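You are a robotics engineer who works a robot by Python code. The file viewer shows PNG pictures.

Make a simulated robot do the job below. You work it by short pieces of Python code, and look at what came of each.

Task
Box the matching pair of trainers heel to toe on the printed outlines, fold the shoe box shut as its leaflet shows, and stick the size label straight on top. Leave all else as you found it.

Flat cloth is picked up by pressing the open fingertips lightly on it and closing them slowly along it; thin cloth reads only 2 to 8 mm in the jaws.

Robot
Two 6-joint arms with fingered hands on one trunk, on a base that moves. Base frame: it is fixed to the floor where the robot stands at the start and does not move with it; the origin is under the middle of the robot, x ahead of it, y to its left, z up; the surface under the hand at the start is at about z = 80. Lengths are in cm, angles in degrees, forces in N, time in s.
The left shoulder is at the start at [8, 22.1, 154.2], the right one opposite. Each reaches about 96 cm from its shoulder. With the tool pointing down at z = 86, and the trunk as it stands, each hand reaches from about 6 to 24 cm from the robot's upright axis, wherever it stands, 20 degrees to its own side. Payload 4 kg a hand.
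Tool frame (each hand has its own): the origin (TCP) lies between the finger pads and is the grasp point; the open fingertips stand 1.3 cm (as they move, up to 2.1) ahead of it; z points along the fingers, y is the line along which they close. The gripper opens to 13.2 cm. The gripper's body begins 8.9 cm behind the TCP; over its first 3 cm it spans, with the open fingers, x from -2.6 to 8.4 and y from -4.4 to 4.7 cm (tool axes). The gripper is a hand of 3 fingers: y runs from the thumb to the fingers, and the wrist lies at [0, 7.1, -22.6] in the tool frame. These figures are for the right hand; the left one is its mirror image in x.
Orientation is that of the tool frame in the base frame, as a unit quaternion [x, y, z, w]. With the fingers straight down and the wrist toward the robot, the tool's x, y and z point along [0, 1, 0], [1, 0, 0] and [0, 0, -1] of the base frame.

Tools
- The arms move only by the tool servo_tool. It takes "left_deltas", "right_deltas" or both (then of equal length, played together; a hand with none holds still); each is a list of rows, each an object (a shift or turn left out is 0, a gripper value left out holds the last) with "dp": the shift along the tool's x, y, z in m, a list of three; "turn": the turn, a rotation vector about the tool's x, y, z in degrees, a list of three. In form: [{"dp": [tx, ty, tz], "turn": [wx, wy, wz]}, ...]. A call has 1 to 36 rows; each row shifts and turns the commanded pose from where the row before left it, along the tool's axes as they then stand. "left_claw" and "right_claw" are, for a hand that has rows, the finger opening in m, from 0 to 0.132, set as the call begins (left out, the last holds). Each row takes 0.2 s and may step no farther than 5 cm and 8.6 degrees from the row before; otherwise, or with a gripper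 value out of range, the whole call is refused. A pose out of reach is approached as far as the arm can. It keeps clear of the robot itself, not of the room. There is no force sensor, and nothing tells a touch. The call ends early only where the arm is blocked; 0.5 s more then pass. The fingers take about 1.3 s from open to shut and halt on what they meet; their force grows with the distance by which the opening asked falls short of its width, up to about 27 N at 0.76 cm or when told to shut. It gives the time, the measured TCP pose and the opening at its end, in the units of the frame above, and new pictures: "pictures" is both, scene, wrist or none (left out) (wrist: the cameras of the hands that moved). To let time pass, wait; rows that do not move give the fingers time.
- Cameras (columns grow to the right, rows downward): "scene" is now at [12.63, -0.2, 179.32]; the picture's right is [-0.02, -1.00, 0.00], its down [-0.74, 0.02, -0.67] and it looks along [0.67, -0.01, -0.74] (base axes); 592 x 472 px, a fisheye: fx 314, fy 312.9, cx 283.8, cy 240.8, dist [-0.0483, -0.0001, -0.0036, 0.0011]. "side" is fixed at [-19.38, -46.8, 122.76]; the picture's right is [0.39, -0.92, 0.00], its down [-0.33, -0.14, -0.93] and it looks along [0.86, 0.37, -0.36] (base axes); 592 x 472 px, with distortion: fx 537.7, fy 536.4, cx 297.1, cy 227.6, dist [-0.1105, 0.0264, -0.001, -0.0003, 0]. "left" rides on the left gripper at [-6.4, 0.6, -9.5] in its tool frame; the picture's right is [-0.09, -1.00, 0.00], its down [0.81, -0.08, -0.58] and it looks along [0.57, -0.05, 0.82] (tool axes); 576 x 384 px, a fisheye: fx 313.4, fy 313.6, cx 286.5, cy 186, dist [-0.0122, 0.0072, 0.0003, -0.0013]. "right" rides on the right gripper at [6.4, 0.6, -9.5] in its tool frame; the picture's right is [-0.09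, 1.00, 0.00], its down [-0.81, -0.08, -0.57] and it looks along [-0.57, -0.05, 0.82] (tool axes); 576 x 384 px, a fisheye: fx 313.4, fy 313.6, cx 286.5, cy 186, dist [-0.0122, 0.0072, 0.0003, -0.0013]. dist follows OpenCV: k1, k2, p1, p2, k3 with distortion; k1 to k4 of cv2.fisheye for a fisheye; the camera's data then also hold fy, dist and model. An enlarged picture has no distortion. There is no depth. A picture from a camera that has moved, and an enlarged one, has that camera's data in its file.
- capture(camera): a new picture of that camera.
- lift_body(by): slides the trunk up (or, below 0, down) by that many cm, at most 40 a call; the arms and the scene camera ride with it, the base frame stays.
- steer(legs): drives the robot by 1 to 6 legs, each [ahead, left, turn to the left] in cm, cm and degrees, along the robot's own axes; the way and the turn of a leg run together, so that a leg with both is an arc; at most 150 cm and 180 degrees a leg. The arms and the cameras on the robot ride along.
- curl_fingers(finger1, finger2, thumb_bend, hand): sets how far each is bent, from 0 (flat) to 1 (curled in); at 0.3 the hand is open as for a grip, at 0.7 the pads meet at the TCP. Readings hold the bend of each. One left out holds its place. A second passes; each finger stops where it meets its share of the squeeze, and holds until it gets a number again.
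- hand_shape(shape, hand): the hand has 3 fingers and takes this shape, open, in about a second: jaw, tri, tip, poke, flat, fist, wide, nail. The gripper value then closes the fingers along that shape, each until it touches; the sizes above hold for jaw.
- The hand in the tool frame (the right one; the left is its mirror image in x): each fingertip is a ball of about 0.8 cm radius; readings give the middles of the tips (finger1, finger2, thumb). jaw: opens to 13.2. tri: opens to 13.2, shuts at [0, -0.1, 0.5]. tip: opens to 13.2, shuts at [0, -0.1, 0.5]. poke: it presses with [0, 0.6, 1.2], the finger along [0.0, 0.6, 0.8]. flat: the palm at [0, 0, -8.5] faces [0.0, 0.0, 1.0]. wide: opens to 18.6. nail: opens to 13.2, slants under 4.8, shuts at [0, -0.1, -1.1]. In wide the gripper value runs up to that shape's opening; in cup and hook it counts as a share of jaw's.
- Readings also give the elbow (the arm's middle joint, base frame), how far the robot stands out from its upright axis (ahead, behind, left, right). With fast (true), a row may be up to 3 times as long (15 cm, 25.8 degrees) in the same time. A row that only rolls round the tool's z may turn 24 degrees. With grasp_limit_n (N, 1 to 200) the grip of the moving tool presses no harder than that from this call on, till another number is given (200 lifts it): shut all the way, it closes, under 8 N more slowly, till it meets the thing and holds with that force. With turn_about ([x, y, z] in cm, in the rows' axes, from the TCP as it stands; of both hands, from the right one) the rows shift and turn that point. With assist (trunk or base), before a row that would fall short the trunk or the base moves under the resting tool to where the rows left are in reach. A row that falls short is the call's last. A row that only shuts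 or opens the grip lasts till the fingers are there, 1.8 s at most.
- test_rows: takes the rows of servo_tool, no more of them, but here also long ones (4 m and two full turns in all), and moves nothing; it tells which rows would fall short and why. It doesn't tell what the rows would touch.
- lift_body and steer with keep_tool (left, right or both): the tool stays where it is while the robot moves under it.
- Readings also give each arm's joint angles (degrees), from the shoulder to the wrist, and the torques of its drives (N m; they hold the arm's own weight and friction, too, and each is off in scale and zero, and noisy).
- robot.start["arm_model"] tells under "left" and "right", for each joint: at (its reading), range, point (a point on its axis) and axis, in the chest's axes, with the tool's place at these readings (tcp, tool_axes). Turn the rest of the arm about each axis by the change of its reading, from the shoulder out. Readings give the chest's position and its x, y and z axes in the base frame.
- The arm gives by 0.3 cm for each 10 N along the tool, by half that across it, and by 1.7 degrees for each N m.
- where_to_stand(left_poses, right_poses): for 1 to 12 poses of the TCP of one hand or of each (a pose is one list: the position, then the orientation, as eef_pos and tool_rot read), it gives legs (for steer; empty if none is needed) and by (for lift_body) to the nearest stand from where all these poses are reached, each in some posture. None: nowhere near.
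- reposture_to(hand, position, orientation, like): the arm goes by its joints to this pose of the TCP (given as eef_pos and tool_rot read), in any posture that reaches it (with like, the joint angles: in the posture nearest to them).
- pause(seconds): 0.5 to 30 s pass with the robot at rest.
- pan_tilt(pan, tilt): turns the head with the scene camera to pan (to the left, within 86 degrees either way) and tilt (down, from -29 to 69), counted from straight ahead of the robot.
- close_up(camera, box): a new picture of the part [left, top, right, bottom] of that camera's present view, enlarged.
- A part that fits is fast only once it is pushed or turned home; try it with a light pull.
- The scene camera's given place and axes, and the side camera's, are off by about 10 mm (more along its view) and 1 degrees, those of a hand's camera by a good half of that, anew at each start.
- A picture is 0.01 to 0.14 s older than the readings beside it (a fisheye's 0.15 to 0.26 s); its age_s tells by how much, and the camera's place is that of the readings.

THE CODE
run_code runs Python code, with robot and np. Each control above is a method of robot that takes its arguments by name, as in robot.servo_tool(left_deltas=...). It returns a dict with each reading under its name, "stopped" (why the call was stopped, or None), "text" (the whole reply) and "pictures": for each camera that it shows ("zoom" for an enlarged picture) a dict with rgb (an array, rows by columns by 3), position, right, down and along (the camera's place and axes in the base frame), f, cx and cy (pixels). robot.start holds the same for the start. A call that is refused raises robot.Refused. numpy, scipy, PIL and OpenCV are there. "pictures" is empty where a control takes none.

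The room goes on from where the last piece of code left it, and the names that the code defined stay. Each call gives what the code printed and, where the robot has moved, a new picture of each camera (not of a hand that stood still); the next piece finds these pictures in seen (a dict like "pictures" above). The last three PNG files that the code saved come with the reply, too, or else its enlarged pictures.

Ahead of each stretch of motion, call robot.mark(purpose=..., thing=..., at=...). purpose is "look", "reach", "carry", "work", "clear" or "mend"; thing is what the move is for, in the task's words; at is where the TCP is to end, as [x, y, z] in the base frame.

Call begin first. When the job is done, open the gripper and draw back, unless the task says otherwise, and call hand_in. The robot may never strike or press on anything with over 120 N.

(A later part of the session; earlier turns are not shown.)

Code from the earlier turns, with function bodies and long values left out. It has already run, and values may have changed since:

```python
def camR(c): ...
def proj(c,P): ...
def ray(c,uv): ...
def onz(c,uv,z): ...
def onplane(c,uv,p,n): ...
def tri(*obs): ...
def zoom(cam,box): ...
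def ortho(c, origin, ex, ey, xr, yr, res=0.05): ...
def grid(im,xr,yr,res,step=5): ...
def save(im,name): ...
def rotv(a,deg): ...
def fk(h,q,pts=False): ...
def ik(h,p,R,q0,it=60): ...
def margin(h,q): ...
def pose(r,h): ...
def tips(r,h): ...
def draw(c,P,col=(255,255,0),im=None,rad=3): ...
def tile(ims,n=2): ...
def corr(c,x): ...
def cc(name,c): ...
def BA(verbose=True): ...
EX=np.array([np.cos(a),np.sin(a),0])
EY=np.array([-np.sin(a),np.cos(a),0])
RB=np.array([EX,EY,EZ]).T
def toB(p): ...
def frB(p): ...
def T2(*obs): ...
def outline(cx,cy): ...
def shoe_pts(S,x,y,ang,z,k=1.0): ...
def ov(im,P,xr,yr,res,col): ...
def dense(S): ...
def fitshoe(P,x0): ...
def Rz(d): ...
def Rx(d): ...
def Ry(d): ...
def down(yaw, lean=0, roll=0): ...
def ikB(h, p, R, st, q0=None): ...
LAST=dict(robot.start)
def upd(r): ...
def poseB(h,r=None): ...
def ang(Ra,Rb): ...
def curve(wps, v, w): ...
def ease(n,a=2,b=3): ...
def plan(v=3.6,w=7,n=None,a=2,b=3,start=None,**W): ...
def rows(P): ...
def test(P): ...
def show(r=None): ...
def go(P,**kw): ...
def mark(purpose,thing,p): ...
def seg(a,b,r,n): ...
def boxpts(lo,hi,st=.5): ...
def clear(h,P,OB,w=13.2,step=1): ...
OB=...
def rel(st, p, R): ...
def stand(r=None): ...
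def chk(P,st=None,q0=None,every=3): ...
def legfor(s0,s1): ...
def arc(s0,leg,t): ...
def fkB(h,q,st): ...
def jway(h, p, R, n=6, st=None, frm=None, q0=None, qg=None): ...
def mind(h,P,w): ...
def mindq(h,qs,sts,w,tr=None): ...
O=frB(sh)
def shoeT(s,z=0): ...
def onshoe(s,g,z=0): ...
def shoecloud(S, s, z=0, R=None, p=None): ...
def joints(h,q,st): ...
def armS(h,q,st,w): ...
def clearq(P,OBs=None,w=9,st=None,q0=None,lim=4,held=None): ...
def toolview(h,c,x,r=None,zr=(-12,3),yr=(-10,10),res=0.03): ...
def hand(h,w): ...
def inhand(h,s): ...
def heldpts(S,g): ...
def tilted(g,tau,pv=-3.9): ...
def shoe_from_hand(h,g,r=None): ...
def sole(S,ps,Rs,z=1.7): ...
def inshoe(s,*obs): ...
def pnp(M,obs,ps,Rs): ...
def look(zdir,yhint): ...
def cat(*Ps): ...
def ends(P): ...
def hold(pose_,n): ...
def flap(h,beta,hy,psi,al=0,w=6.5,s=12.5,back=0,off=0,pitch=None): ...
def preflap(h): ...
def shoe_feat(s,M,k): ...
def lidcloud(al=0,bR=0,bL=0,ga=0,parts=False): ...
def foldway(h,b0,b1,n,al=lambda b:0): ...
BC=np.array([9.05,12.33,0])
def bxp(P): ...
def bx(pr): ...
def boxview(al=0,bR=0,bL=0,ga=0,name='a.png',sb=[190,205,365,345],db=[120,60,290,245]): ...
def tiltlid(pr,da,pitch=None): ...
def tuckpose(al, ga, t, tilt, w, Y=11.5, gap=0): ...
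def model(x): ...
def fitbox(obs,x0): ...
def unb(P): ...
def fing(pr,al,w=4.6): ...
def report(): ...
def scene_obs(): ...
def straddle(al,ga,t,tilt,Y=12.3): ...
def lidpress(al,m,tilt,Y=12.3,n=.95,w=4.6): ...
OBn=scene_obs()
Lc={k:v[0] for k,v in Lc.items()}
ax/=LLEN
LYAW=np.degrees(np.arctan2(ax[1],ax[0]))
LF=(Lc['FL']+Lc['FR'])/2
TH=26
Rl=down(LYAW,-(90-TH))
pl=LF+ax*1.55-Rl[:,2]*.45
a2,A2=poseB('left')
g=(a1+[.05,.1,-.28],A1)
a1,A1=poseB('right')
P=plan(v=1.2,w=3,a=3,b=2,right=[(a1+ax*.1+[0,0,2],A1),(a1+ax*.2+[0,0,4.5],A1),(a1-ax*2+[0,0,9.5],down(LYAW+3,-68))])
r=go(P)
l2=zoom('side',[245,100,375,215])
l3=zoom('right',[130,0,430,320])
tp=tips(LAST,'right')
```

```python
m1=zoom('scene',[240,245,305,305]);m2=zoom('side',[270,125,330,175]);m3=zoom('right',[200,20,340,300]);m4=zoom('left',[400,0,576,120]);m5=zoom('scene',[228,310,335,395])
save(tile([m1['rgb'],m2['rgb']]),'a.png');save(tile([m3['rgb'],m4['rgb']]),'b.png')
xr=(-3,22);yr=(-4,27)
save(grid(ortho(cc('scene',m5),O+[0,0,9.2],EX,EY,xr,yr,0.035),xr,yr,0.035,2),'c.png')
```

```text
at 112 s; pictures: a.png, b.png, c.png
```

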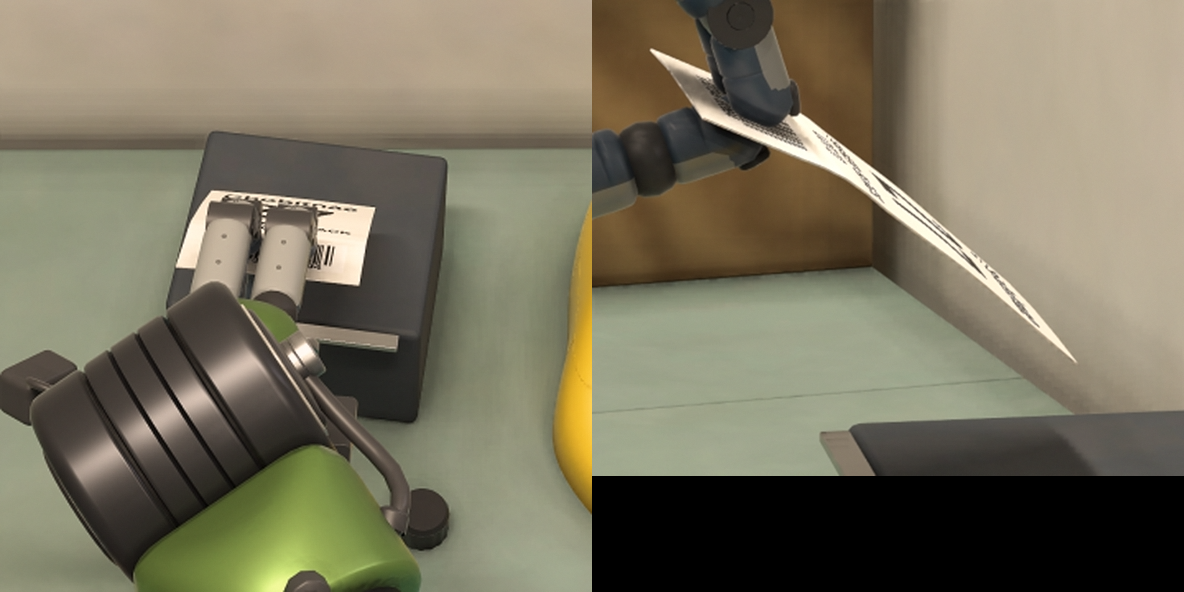

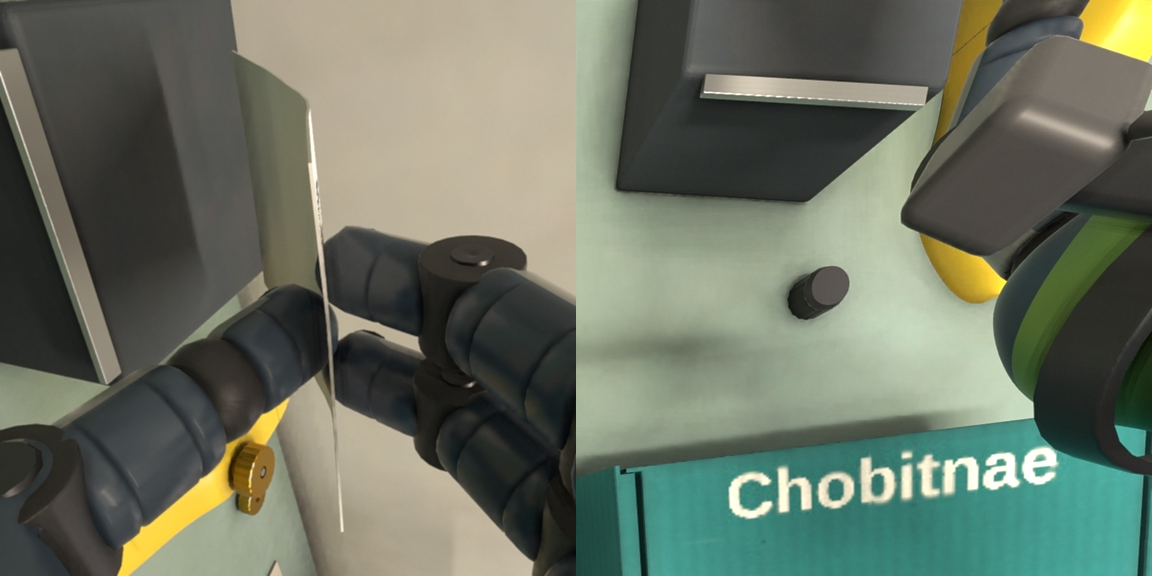

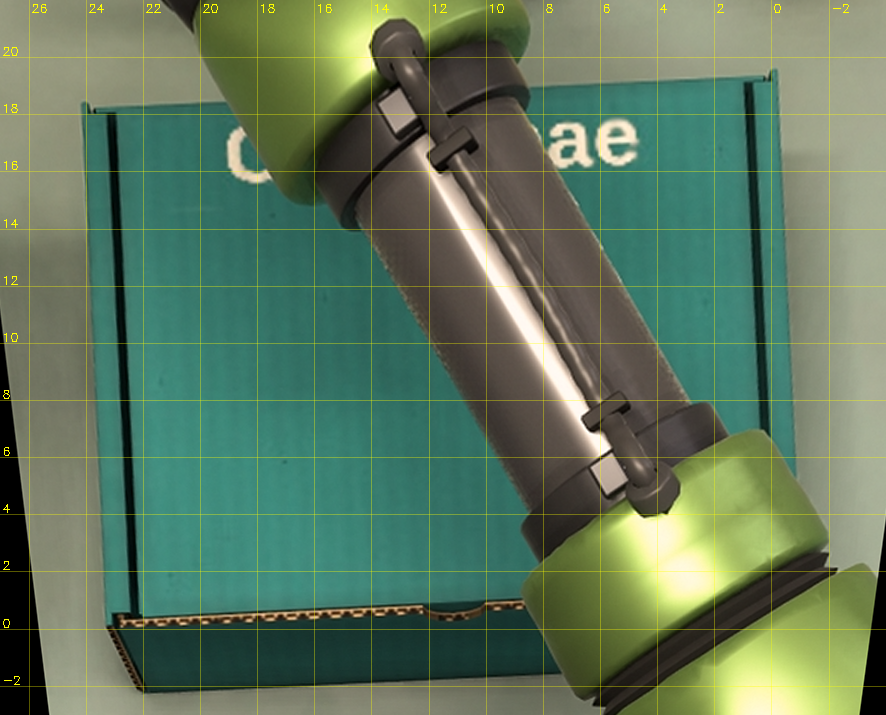

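```python
BX=np.array([9.83-BC[0],11.55-BC[1],2.7])
Hc={'FL':T2(('side',m2,(59,49)),('scene',m1,(177,267))),'FR':T2(('side',m2,(111,120)),('scene',m1,(359,286)),('right',m3,(342,531))),
    'BR':T2(('side',m2,(484,362)),('scene',m1,(375,207))),'BL':T2(('right',m3,(232,50)),('scene',m1,(211,191)))}
p,R=poseB('right')
for k,v in Hc.items(): print(k,v[0],v[1],'tool',R.T@(v[0]-p))
HT={k:R.T@(v[0]-p) for k,v in Hc.items()}
for a,b in(('FL','FR'),('BL','BR')):
    d=Hc[a][0]-Hc[b][0];print(np.linalg.norm(d),np.degrees(np.arctan2(-d[0],d[1])),d[2])
d=(Hc['BL'][0]+Hc['BR'][0]-Hc['FL'][0]-Hc['FR'][0])/2;print(d,np.linalg.norm(d),np.degrees(np.arctan2(d[1],d[0])),'hand yaw',np.degrees(np.arctan2(R[1,2],R[0,2])))
# right edge profile
n_=Rz(LYAW+3)@[0,1,0]
for uv in[(111,120),(213,162),(250,178),(330,235),(410,297),(484,362)]:
    q=toB(onplane(cc('side',m2),uv,frB(Hc['FR'][0]),RB@n_));print(R.T@(q-p),q)
```

```text
FL [30.54 18.47 17.61] [0. 0.] tool [ 3.72  0.27 -1.3 ]
FR [29.72 11.01 17.34] [0.04 0.04 0.08] tool [-3.78  0.02 -1.27]
BR [38.83 10.17 11.05] [0.02 0.02] tool [-3.73 -2.41  9.56]
BL [39.89 17.74 10.89] [0.03 0.03] tool [ 3.91 -2.48  9.91]
7.508045188632623 -6.2526538806949 0.27242698714472624
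7.649038618563214 -7.960011899513216 -0.15949786274975963
[ 9.23 -0.78 -6.5 ] 11.320237078678574 -4.855939396345999 hand yaw -5.6678952104450095
[-3.78  0.06 -1.27] [29.73 11.01 17.37]
[-3.79 -0.05  1.4 ] [32.16 10.76 16.27]
[-3.79 -0.11  2.39] [33.05 10.67 15.85]
[-3.79 -0.74  4.75] [34.99 10.48 14.39]
[-3.8  -1.5   7.19] [36.97 10.28 12.78]
[-3.8  -2.38  9.55] [38.82 10.1  11.08]
at 112 s; pictures: none, as the robot has not moved
```

```python
LY=10.33;LX0,LX1=9.05-5.65,9.05+5.65;ZT=9.2
far=np.array([.03,-2.43,9.6])
def labpose(th,h,dx=0,dy=0,dyaw=0):
    R=down(-.2+dyaw,-(90-th));return bx((np.array([LX1+dx,LY+dy,ZT+h])-R@far,R))
g=labpose(20,1.1);print(g[0])
P=plan(v=3,w=5,right=[(g[0]+[12,1.5,1.8],down(-1,-70)),(g[0]+[2,.1,.6],g[1]),g]);chk(P,every=0)
P['left']=hold(poseB('left'),len(P['right'])-1);OBn['walls']=bxp(OB['walls']);OBn['lid']=bxp(lidcloud(90,90,90,90))
hl=np.array([[x,-2.43,9.6] for x in(-3.8,0,3.8)])
clearq(P,{k:OBn[k] for k in('walls','lid','dispenser')},w={'left':2,'right':0},held={'right':hl});del P['left']
mark('carry','size label',g[0])
r=go(P)
TG=frB(bxp(np.array([[LX0,LY+3.75,ZT],[LX0,LY-3.75,ZT],[LX1,LY-3.75,ZT],[LX1,LY+3.75,ZT]])))
def labview():
    p,R=poseB('right');Hq=frB(np.array([p+R@v for v in HT.values()]))
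    m1=zoom('scene',[232,308,328,392]);m2=zoom('side',[140,125,260,225])
    save(tile([draw(cc('scene',m1),TG,(255,0,0),draw(cc('scene',m1),Hq)),draw(cc('side',m2),TG,(255,0,0),draw(cc('side',m2),Hq))]),'a.png')
    return m1,m2
m1,m2=labview()
m4=zoom('left',[380,60,576,330]);p,R=poseB('right');Hq=frB(np.array([p+R@v for v in HT.values()]));save(draw(cc('left',m4),TG,(255,0,0),draw(cc('left',m4),Hq)),'b.png')
```

```text
[ 7.39  9.43 15.87]
right min margin 30.1 at 11, max err 0.01, max step 6.6 end [-46. -19. 117. -21. -76.  45.]
  clear right walls {'held': (2.0, 9), 'thumb': (3.2, 11)}
  clear right lid {'held': (1.2, 11), 'thumb': (3.2, 11)}
  clear right dispenser {'held': (3.8, 0)}
  arms apart (7.8, 'thumb', 'cam', 3)
left p [15.02 34.36 17.88] y [0.16 0.98 0.08] z [ 0.48 -0.   -0.88] w 1.98 q [ 12.  -2.   0. 116.  43. -99.  71.]
right p [ 7.34  9.22 15.85] y [0.34 0.02 0.94] z [ 0.94  0.04 -0.34] w 0.01 q [-46. -20.   0. 117. -21. -76.  45.]
t 114.9 stopped None chest [-37.05  12.09  65.98]
right err [-0.05 -0.21 -0.02] 0.15
at 115 s; pictures: scene, right, side, a.png, b.png
```

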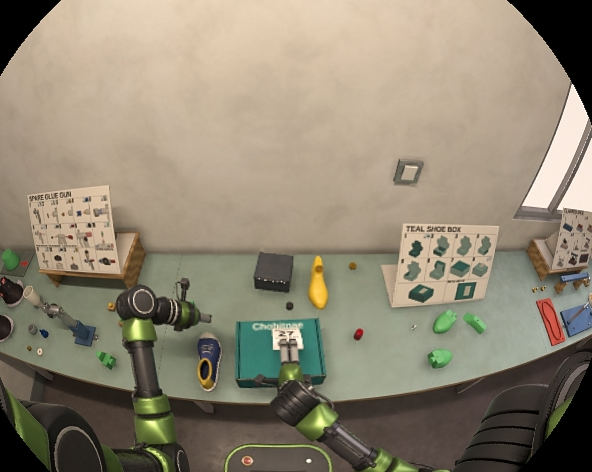

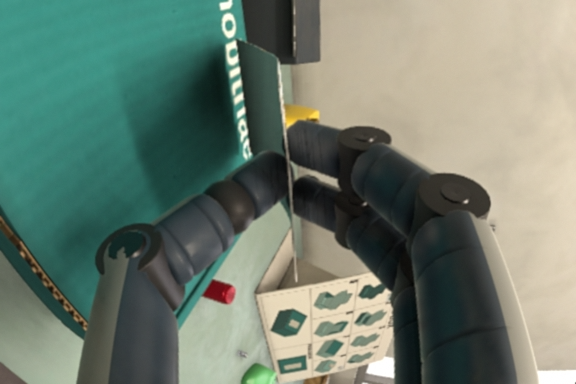

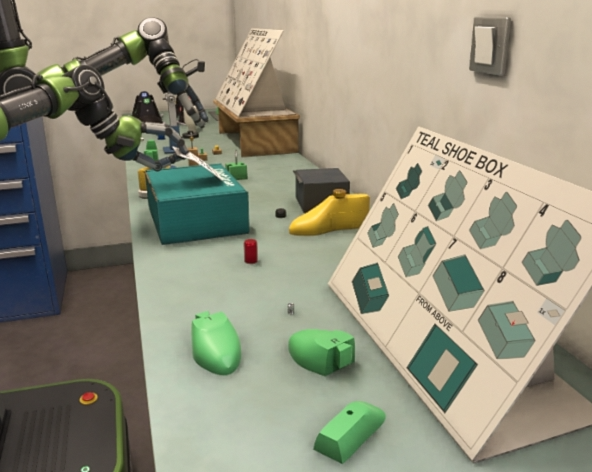

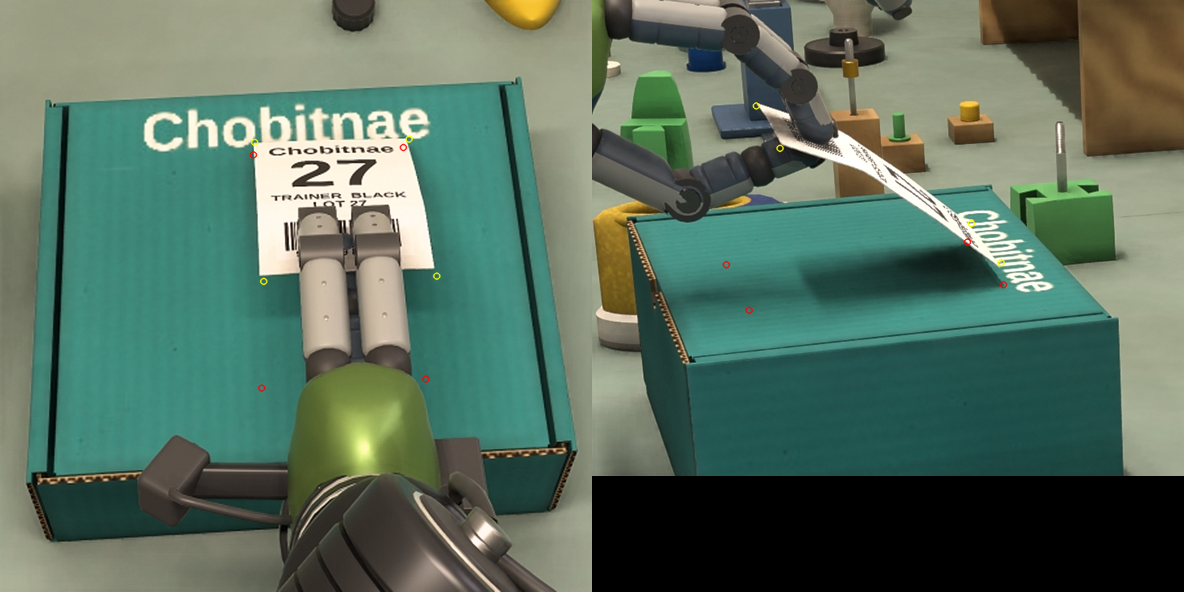

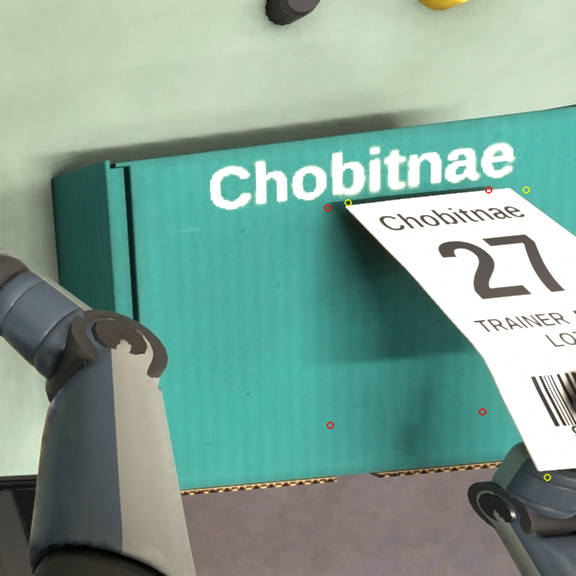

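```python
DY=1.0
def pinchpose(th,X,h,dyaw=DY):
    R=down(-.2+dyaw,-(90-th));c=np.array([X,LY+.0-np.tan(np.radians(dyaw-DY))*(LX1-X),ZT+h]);return bx((c-R[:,2]*.45,R))
g0=labpose(20,0,dy=.1,dyaw=DY);print(g0[0],unb(g0[0]+g0[1][:,2]*.45))
Wr=[g0,pinchpose(24,6.25,4.1),pinchpose(29,5.62,2.75)]
def wipe(X,h,tilt=5,Y=LY): 
    R=Ry(-tilt)@down(90);return bx((np.array([X,Y,ZT+h+.8])-R@[0,0,.47],R))
P=plan(v=2.6,w=5,left=[(wipe(13.0,7,14)[0]+[0,9,0],wipe(13,7,14)[1]),wipe(13.0,3.2)])
n=len(P['left'])-1
Pr=plan(n=n,a=2,b=3,right=Wr);P['right']=Pr['right']
chk(P);clearq(P,{k:OBn[k] for k in('walls','lid','dispenser')},w={'left':3.2,'right':0});test(P)
```

```text
[ 7.39  9.39 14.77] [ 6.93 10.29 14.61]
left min margin 15.6 at 0, max err 0.01, max step 6.7 end [-23.  11.  96.  34. -84. 117.]
[[12, -2, 114, 43, -99, 71], [3, -2, 116, 40, -94, 84], [-8, 0, 114, 36, -90, 102], [-17, 6, 107, 34, -88, 113], [-23, 10, 97, 34, -84, 117]]
right min margin 30.3 at 0, max err 0.01, max step 1.2 end [-44. -18. 114. -13. -81.  41.]
[[-46, -19, 117, -20, -76, 44], [-45, -19, 115, -20, -74, 44], [-45, -19, 115, -18, -76, 43], [-44, -18, 114, -15, -78, 42], [-44, -18, 114, -13, -80, 41]]
  clear left lid {'finger': (3.1, 13), 'thumb': (3.2, 13)}
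  clear right walls {'thumb': (0.6, 13)}
  clear right lid {'thumb': (0.8, 13), 'finger': (2.7, 13)}
  arms apart (4.3, 'finger', 'finger', 13)
13 rows; every row is in reach
left fingertips at the last pose, as now bent (base frame): [[78.7, 15.4, 93.6], [77.1, 17.1, 93.3], [75.2, 13.7, 93.6]]
right fingertips at the last pose, as now bent (base frame): [[72.5, 21.3, 93.0], [70.8, 19.5, 92.8], [71.2, 20.9, 91.9]]
at 115 s; pictures: scene, side
```

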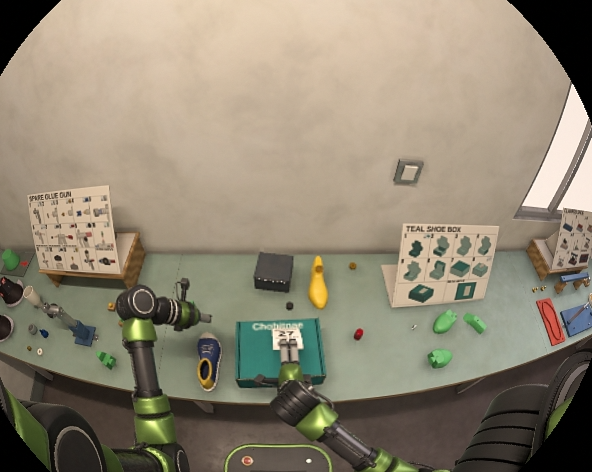

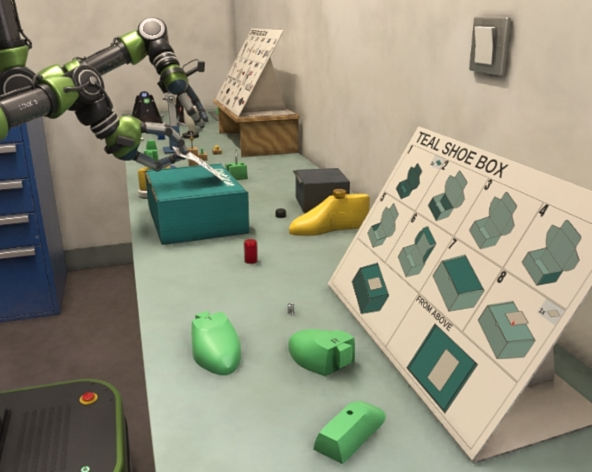

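```python
mark('carry','size label',Wr[-1][0])
r=go(P,left_claw=0.032)
m1,m2=labview()
m4=zoom('left',[130,60,450,300]);save(draw(cc('left',m4),TG,(255,0,0)),'b.png')
```

```text
left p [13.87  9.52 13.51] y [-0.05  1.    0.  ] z [ 0.09  0.01 -1.  ] w 3.11 q [-24.  10.   0.  96.  33. -84. 118.]
right p [ 6.02  9.47 12.29] y [0.48 0.03 0.88] z [ 0.87  0.06 -0.48] w 0.01 q [-44. -18.   0. 115. -14. -80.  41.]
t 118.6 stopped None chest [-36.91  12.23  65.99]
left err [ 0.04 -0.22 -0.16] 0.3
right err [-0.09  0.11  0.12] 0.17
at 119 s; pictures: scene, right, left, side, a.png, b.png
```

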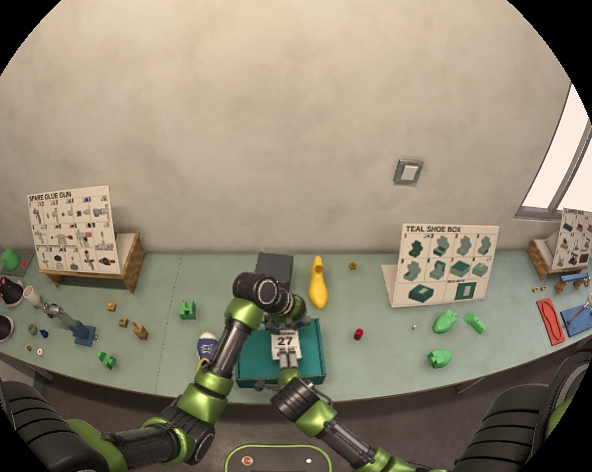

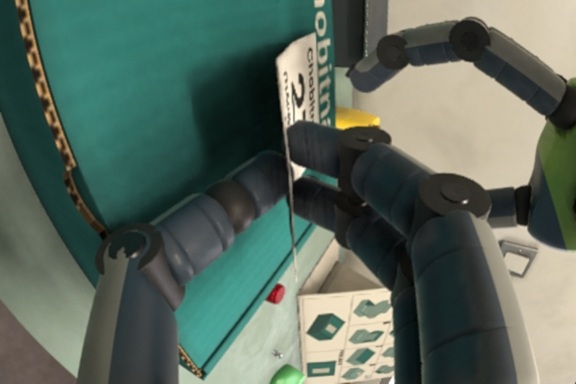

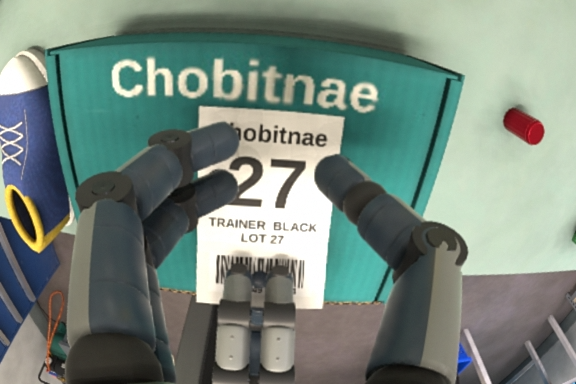

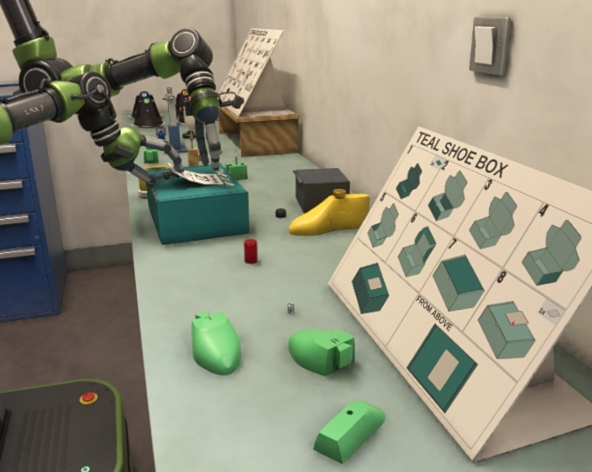

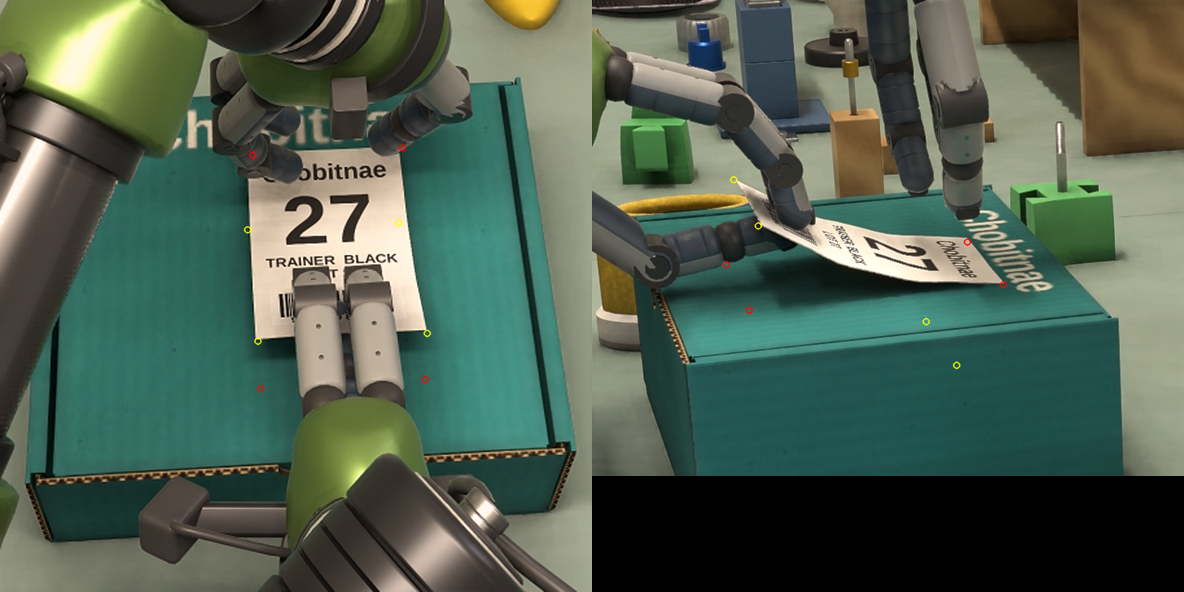

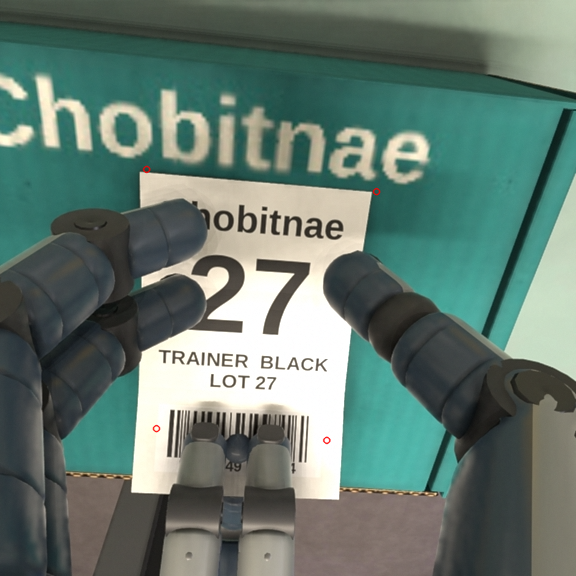

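```python
m6=zoom('left',[40,20,480,330]);cl=cc('left',m6)
def lidortho(c,res=.03,xr=(-1,20),yr=(-1,26)):
    return grid(ortho(c,frB(bxp([0,0,ZT])),RB@Rz(BX[2])@[1,0,0],RB@Rz(BX[2])@[0,1,0],xr,yr,res),xr,yr,res,2)
save(lidortho(cl),'a.png')
c4_=cc('left',m4)
a_,b_=[unb(toB(onz(c4_,uv,O[2]+ZT))) for uv in((140,171),(371,191))];print(a_,b_,np.degrees(np.arctan2(b_[0]-a_[0],a_[1]-b_[1])))
```

```text
[14.61 14.28  9.2 ] [14.69  6.75  9.2 ] 0.5753093060482471
at 119 s; pictures: a.png
```

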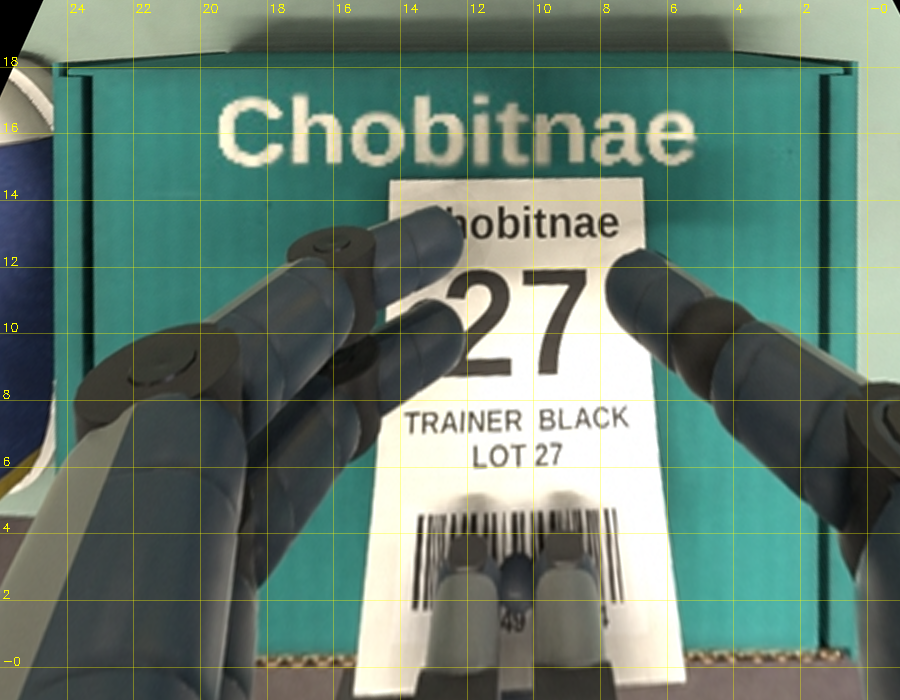

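```python
tq0=np.array(LAST['left_joint torques'])
g=wipe(12.9,-.2,3,Y=10.5)
P=plan(n=6,a=1,b=4,left=[g])
mark('work','size label',g[0])
r=go(P);print(unb(toB(tips(LAST,'left'))),np.array(LAST['left_joint torques'])-tq0)
m2=zoom('side',[140,140,260,225]);M=model(np.r_[BX,90,90]);K_=frB(np.array(list(M.values())))
save(draw(cc('side',m2),TG,(255,0,0),draw(cc('side',m2),K_)),'a.png')
m4=zoom('left',[130,60,450,300]);save(draw(cc('left',m4),TG,(255,0,0)),'b.png')
```

```text
left p [13.99 10.03 10.69] y [-0.05  1.   -0.  ] z [ 0.06  0.   -1.  ] w 3.16 q [-23.  10.   0.  91.  35. -81. 115.]
right p [ 6.02  9.5  12.29] y [0.48 0.03 0.88] z [ 0.87  0.06 -0.48] w 0.0 q [-44. -18.   0. 115. -14. -80.  41.]
t 120.1 stopped None chest [-37.05  12.06  66.  ]
left err [0.25 0.13 0.42] 0.23
[[14.43 13.05 10.23]
 [11.91 12.92 10.11]
 [13.21  8.06 10.25]] [ 0.46 -0.24  0.04 -1.52 -0.45  0.11 -0.2 ]
at 120 s; pictures: scene, left, side, a.png, b.png
```

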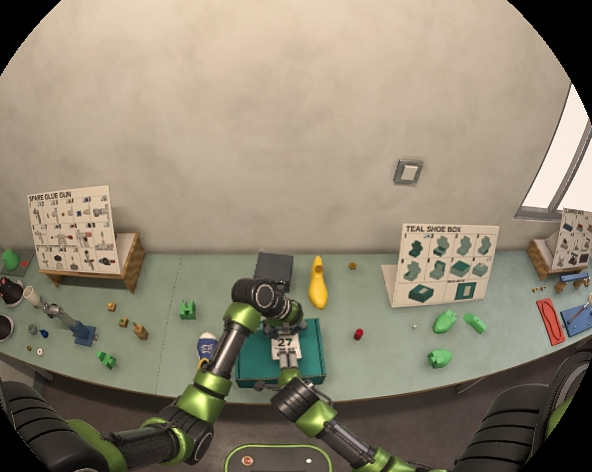

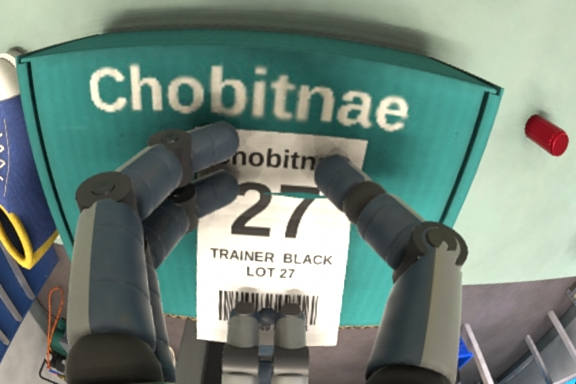

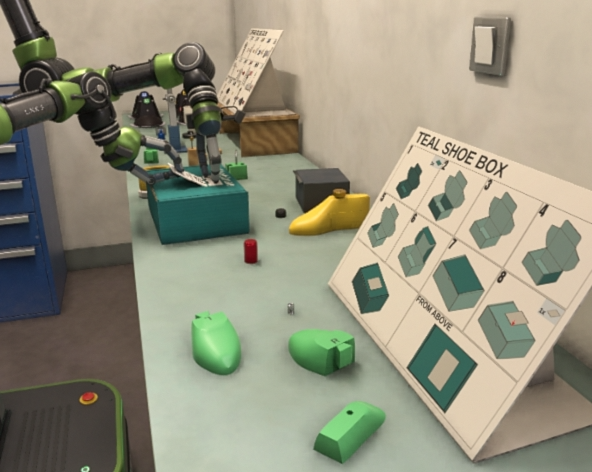

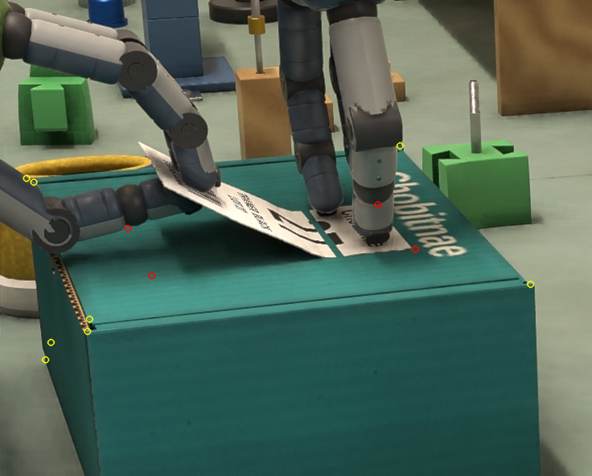

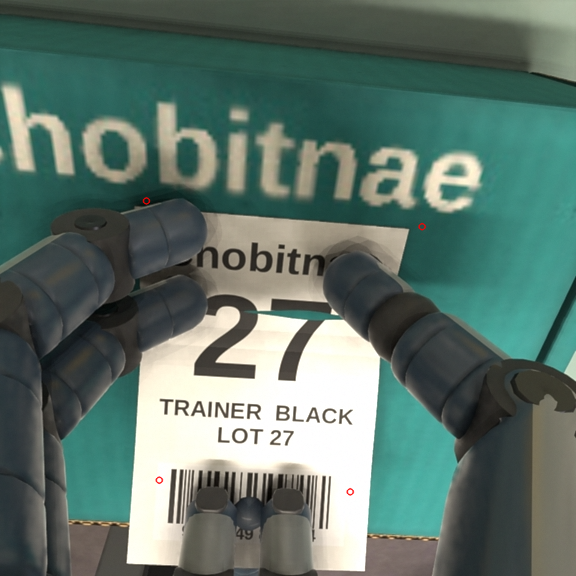

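```python
a1,A1=poseB('right');f=Rz(BX[2])@[1,0,0]
Pa={'right':[(a1,A1),(a1+[0,0,.3],A1),(a1+[0,0,.45],A1)]}
Pb=plan(v=2.2,w=5,a=3,start={'right':Pa['right'][-1]},right=[(a1-f*3+[0,0,.6],A1),(a1-f*6+[0,-3,3],A1),(a1-f*7+[0,-14,7],Rz(-8)@A1)])
P=cat(Pa,Pb);P['left']=hold(poseB('left'),len(P['right'])-1)
chk(P,every=0);clearq(P,{k:OBn[k] for k in('walls','lid')},w={'left':3.2,'right':1.4});del P['left']
r=robot.test_rows(**{h+'_deltas':rows(P[h]) for h in P});print(len(P['right']),r['text'][:200])
if 'every row is in reach' in r['text']:
    mark('clear','size label',P['right'][-1][0])
    go(P,right_claw=0.014)
    m2=zoom('side',[140,140,260,225]);m4=zoom('left',[130,60,450,330])
    save(tile([draw(cc('side',m2),TG,(255,0,0)),draw(cc('left',m4),TG,(255,0,0))]),'a.png')
```

```text
right min margin 8.8 at 14, max err 0.01, max step 4.3 end [-28. -39. 138. -11. -81.  32.]
left min margin 33.7 at 0, max err 0.00, max step 0.0 end [-22.  11.  90.  35. -81. 115.]
  clear right walls {'thumb': (0.4, 0)}
  clear right lid {'finger': (3.4, 0), 'thumb': (0.5, 0)}
  clear left walls {'finger': (2.9, 14), 'thumb': (3.9, 0)}
  clear left lid {'finger': (0.2, 14), 'thumb': (0.3, 14)}
  arms apart (4.7, 'finger', 'finger', 2)
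15 every row is in reach
right fingertips at the last pose, as now bent (base frame): [[57.2, 16.9, 100.0], [55.3, 15.4, 99.8], [55.8, 16.8, 98.8]]
left p [13.93  9.96 10.69] y [-0.05  1.    0.  ] z [ 0.05  0.   -1.  ] w 3.23 q [-23.  11.   0.  91.  35. -81. 115.]
right p [-1.14 -4.71 19.23] y [ 0.48 -0.04  0.87] z [ 0.87 -0.06 -0.49] w 1.38 q [-29. -39.   0. 139. -11. -82.  33.]
t 124.5 stopped None chest [-37.11  12.01  66.12]
right err [-0.17  0.12 -0.06] 0.37
at 125 s; pictures: scene, right, side, a.png
```

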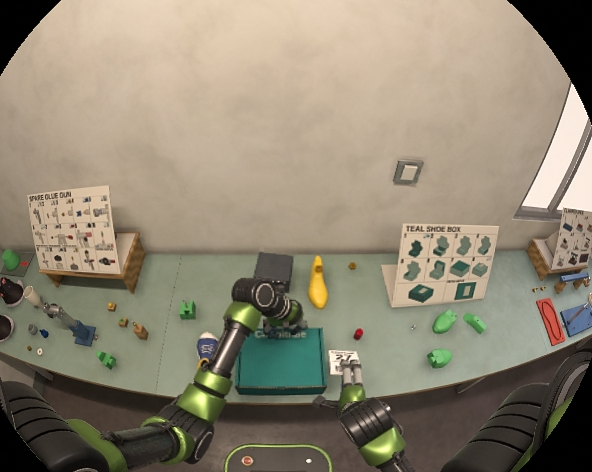

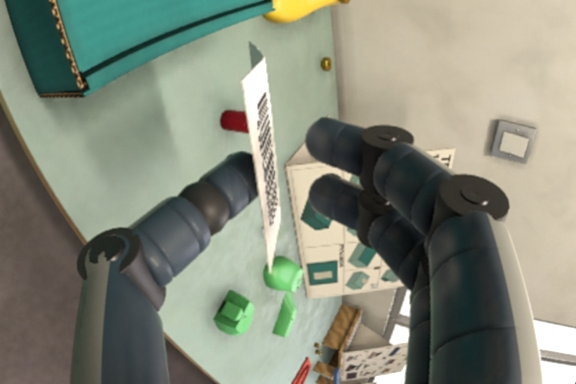

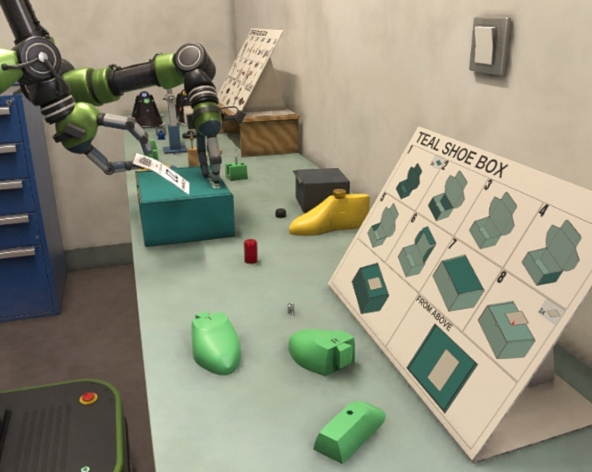

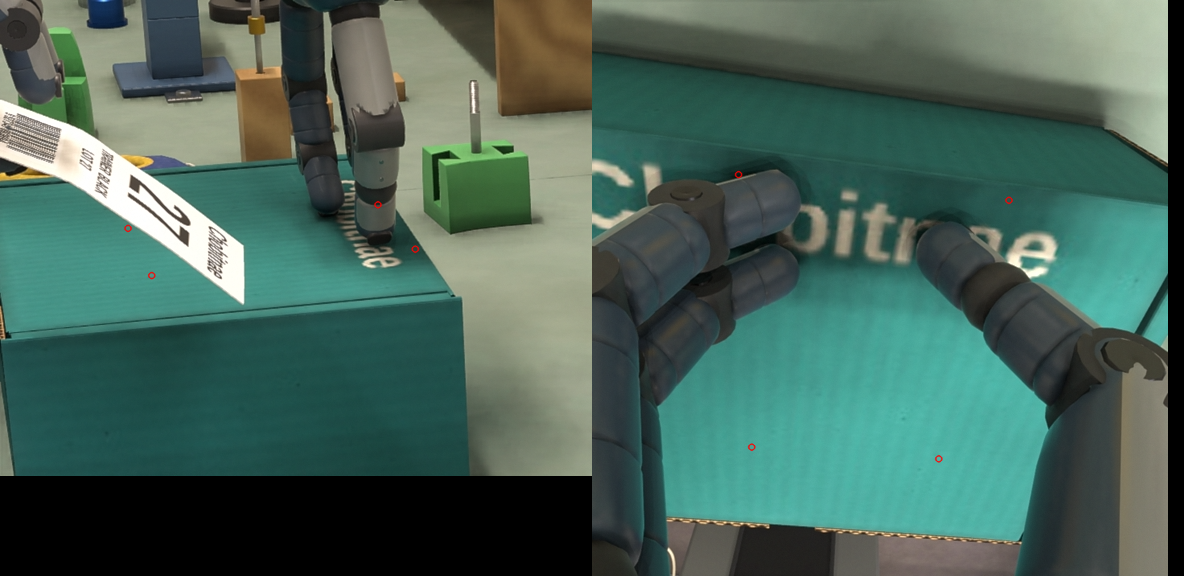

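```python
n1=zoom('right',[200,20,350,290]);n2=zoom('side',[115,135,205,205]);n3=zoom('scene',[315,338,385,400]);n4=zoom('scene',[225,315,340,402])
save(tile([n1['rgb'],n2['rgb']]),'a.png');save(n3['rgb'],'b.png')
xr=(-7,20);yr=(-4,27)
save(grid(ortho(cc('scene',n4),O+[0,0,9.2],EX,EY,xr,yr,0.035),xr,yr,0.035,2),'c.png')
print(LAST['right_fingertips'],LAST['left_fingertips'],LAST['left_joint torques'],tq0)
```

```text
[[1.22, 1.48, 0.55], [-1.15, 1.46, 0.49], [0.02, -1.73, 0.43]] [[-1.27, 2.43, 0.52], [1.2, 2.35, 0.46], [-0.05, -2.56, 0.45]] [0.92, 10.21, 0.15, 5.48, -0.12, -0.09, -0.13] [ 0.59 11.3   0.15  6.79  0.42  0.14 -0.07]
at 125 s; pictures: a.png, b.png, c.png
```

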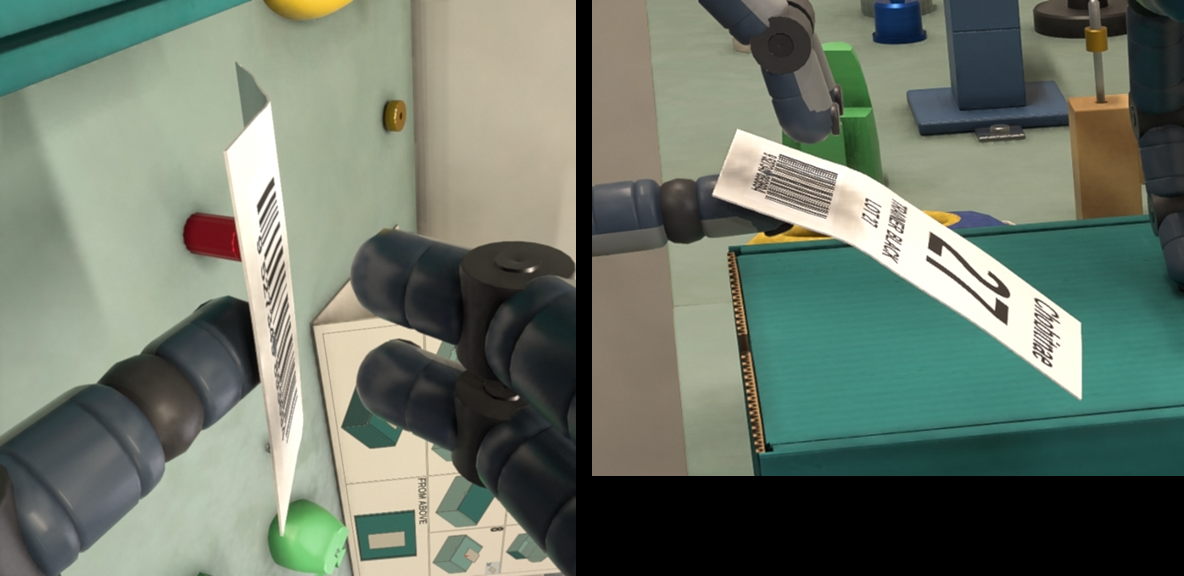

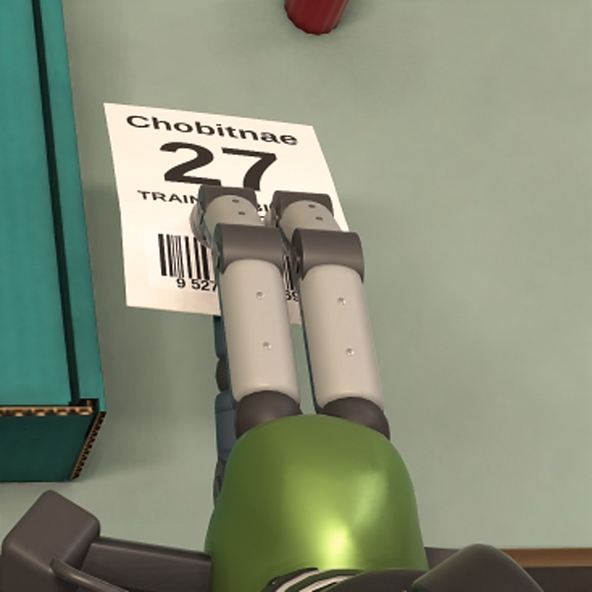

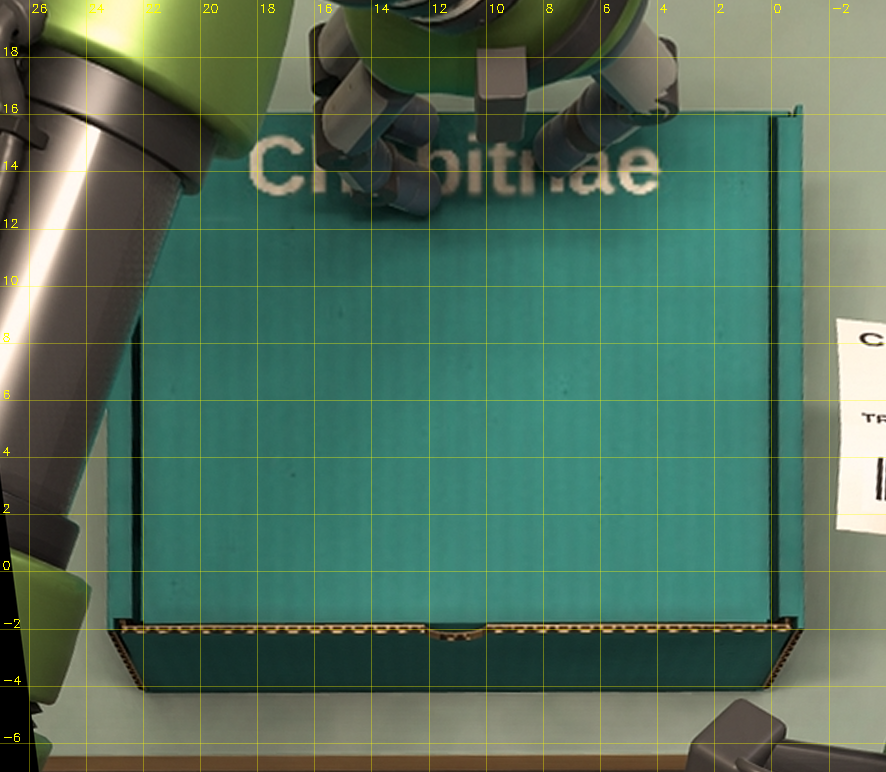

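```python
import inspect
show()
print(LAST['right_fingertips'], LAST['left_fingertips'])
s=robot.capture(camera='scene')['pictures']['scene']; sd=robot.capture(camera='side')['pictures']['side']; rr=robot.capture(camera='right')['pictures']['right']; ll=robot.capture(camera='left')['pictures']['left']
save(tile([s['rgb'],sd['rgb'],rr['rgb'],ll['rgb']]),'a.png')
save(tile([n1['rgb'],n2['rgb'],n3['rgb'],n4['rgb']]),'b.png')
print(robot.start['text'] if 'text' in robot.start else robot.start.keys())
```

```text
left p [13.93  9.96 10.69] y [-0.05  1.    0.  ] z [ 0.05  0.   -1.  ] w 3.23 q [-23.  11.   0.  91.  35. -81. 115.]
right p [-1.14 -4.71 19.23] y [ 0.48 -0.04  0.87] z [ 0.87 -0.06 -0.49] w 1.38 q [-29. -39.   0. 139. -11. -82.  33.]
t 124.5 stopped None chest [-37.11  12.01  66.12]
[[1.22, 1.48, 0.55], [-1.15, 1.46, 0.49], [0.02, -1.73, 0.43]] [[-1.27, 2.43, 0.52], [1.2, 2.35, 0.46], [-0.05, -2.56, 0.45]]
clock: 0.0
left_eef_pos: [72.88, 22.02, 101.09]
left_tool_rot: [0.685, 0.685, 0.175, 0.175]
left_gripper_width: 13.19
left_shape: jaw
left_bend: [0.3, 0.3, 0.3]
left_fingertips: [[-1.24, 7.31, 0.5], [1.22, 7.46, 0.57], [-0.04, -7.43, 0.47]]
left_joint angles: [0.0, 36.6, 0.0, 56.8, 0.0, -104.6, -0.1]
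left_joint torques: [0.22, 19.37, 0.18, 6.73, -0.12, -0.3, 0.0]
left_elbow: [33.6, 22.06, 126.27]
right_eef_pos: [63.94, -23.69, 97.11]
right_tool_rot: [0.707, 0.707, 0.0, 0.0]
right_gripper_width: 13.22
right_shape: jaw
right_bend: [0.3, 0.3, 0.3]
right_fingertips: [[1.2, 7.39, 0.49], [-1.21, 7.38, 0.51], [-0.07, -7.49, 0.45]]
right_joint angles: [1.5, 47.7, 0.0, 28.6, -1.1, -116.1, -1.6]
right_joint torques: [-0.81, 19.77, -0.92, 6.64, -0.05, -0.56, 0.08]
right_elbow: [38.45, -23.26, 131.77]
trunk travel left (down, up): [-79.5, 4.5]
robot x, y, heading: [-0.15, -0.12, -0.2]
stands out: [80.7, 29.0, 29.2, 29.4]
chest position: [0.69, 0.03, 154.14]
chest axes: [[1.0, 0.0, -0.0038], [0.0, 1.0, 0.0], [0.0038, 0.0, 1.0]]
head pan, tilt: [-1.3, 47.4]
at 125 s; pictures: a.png, b.png
```

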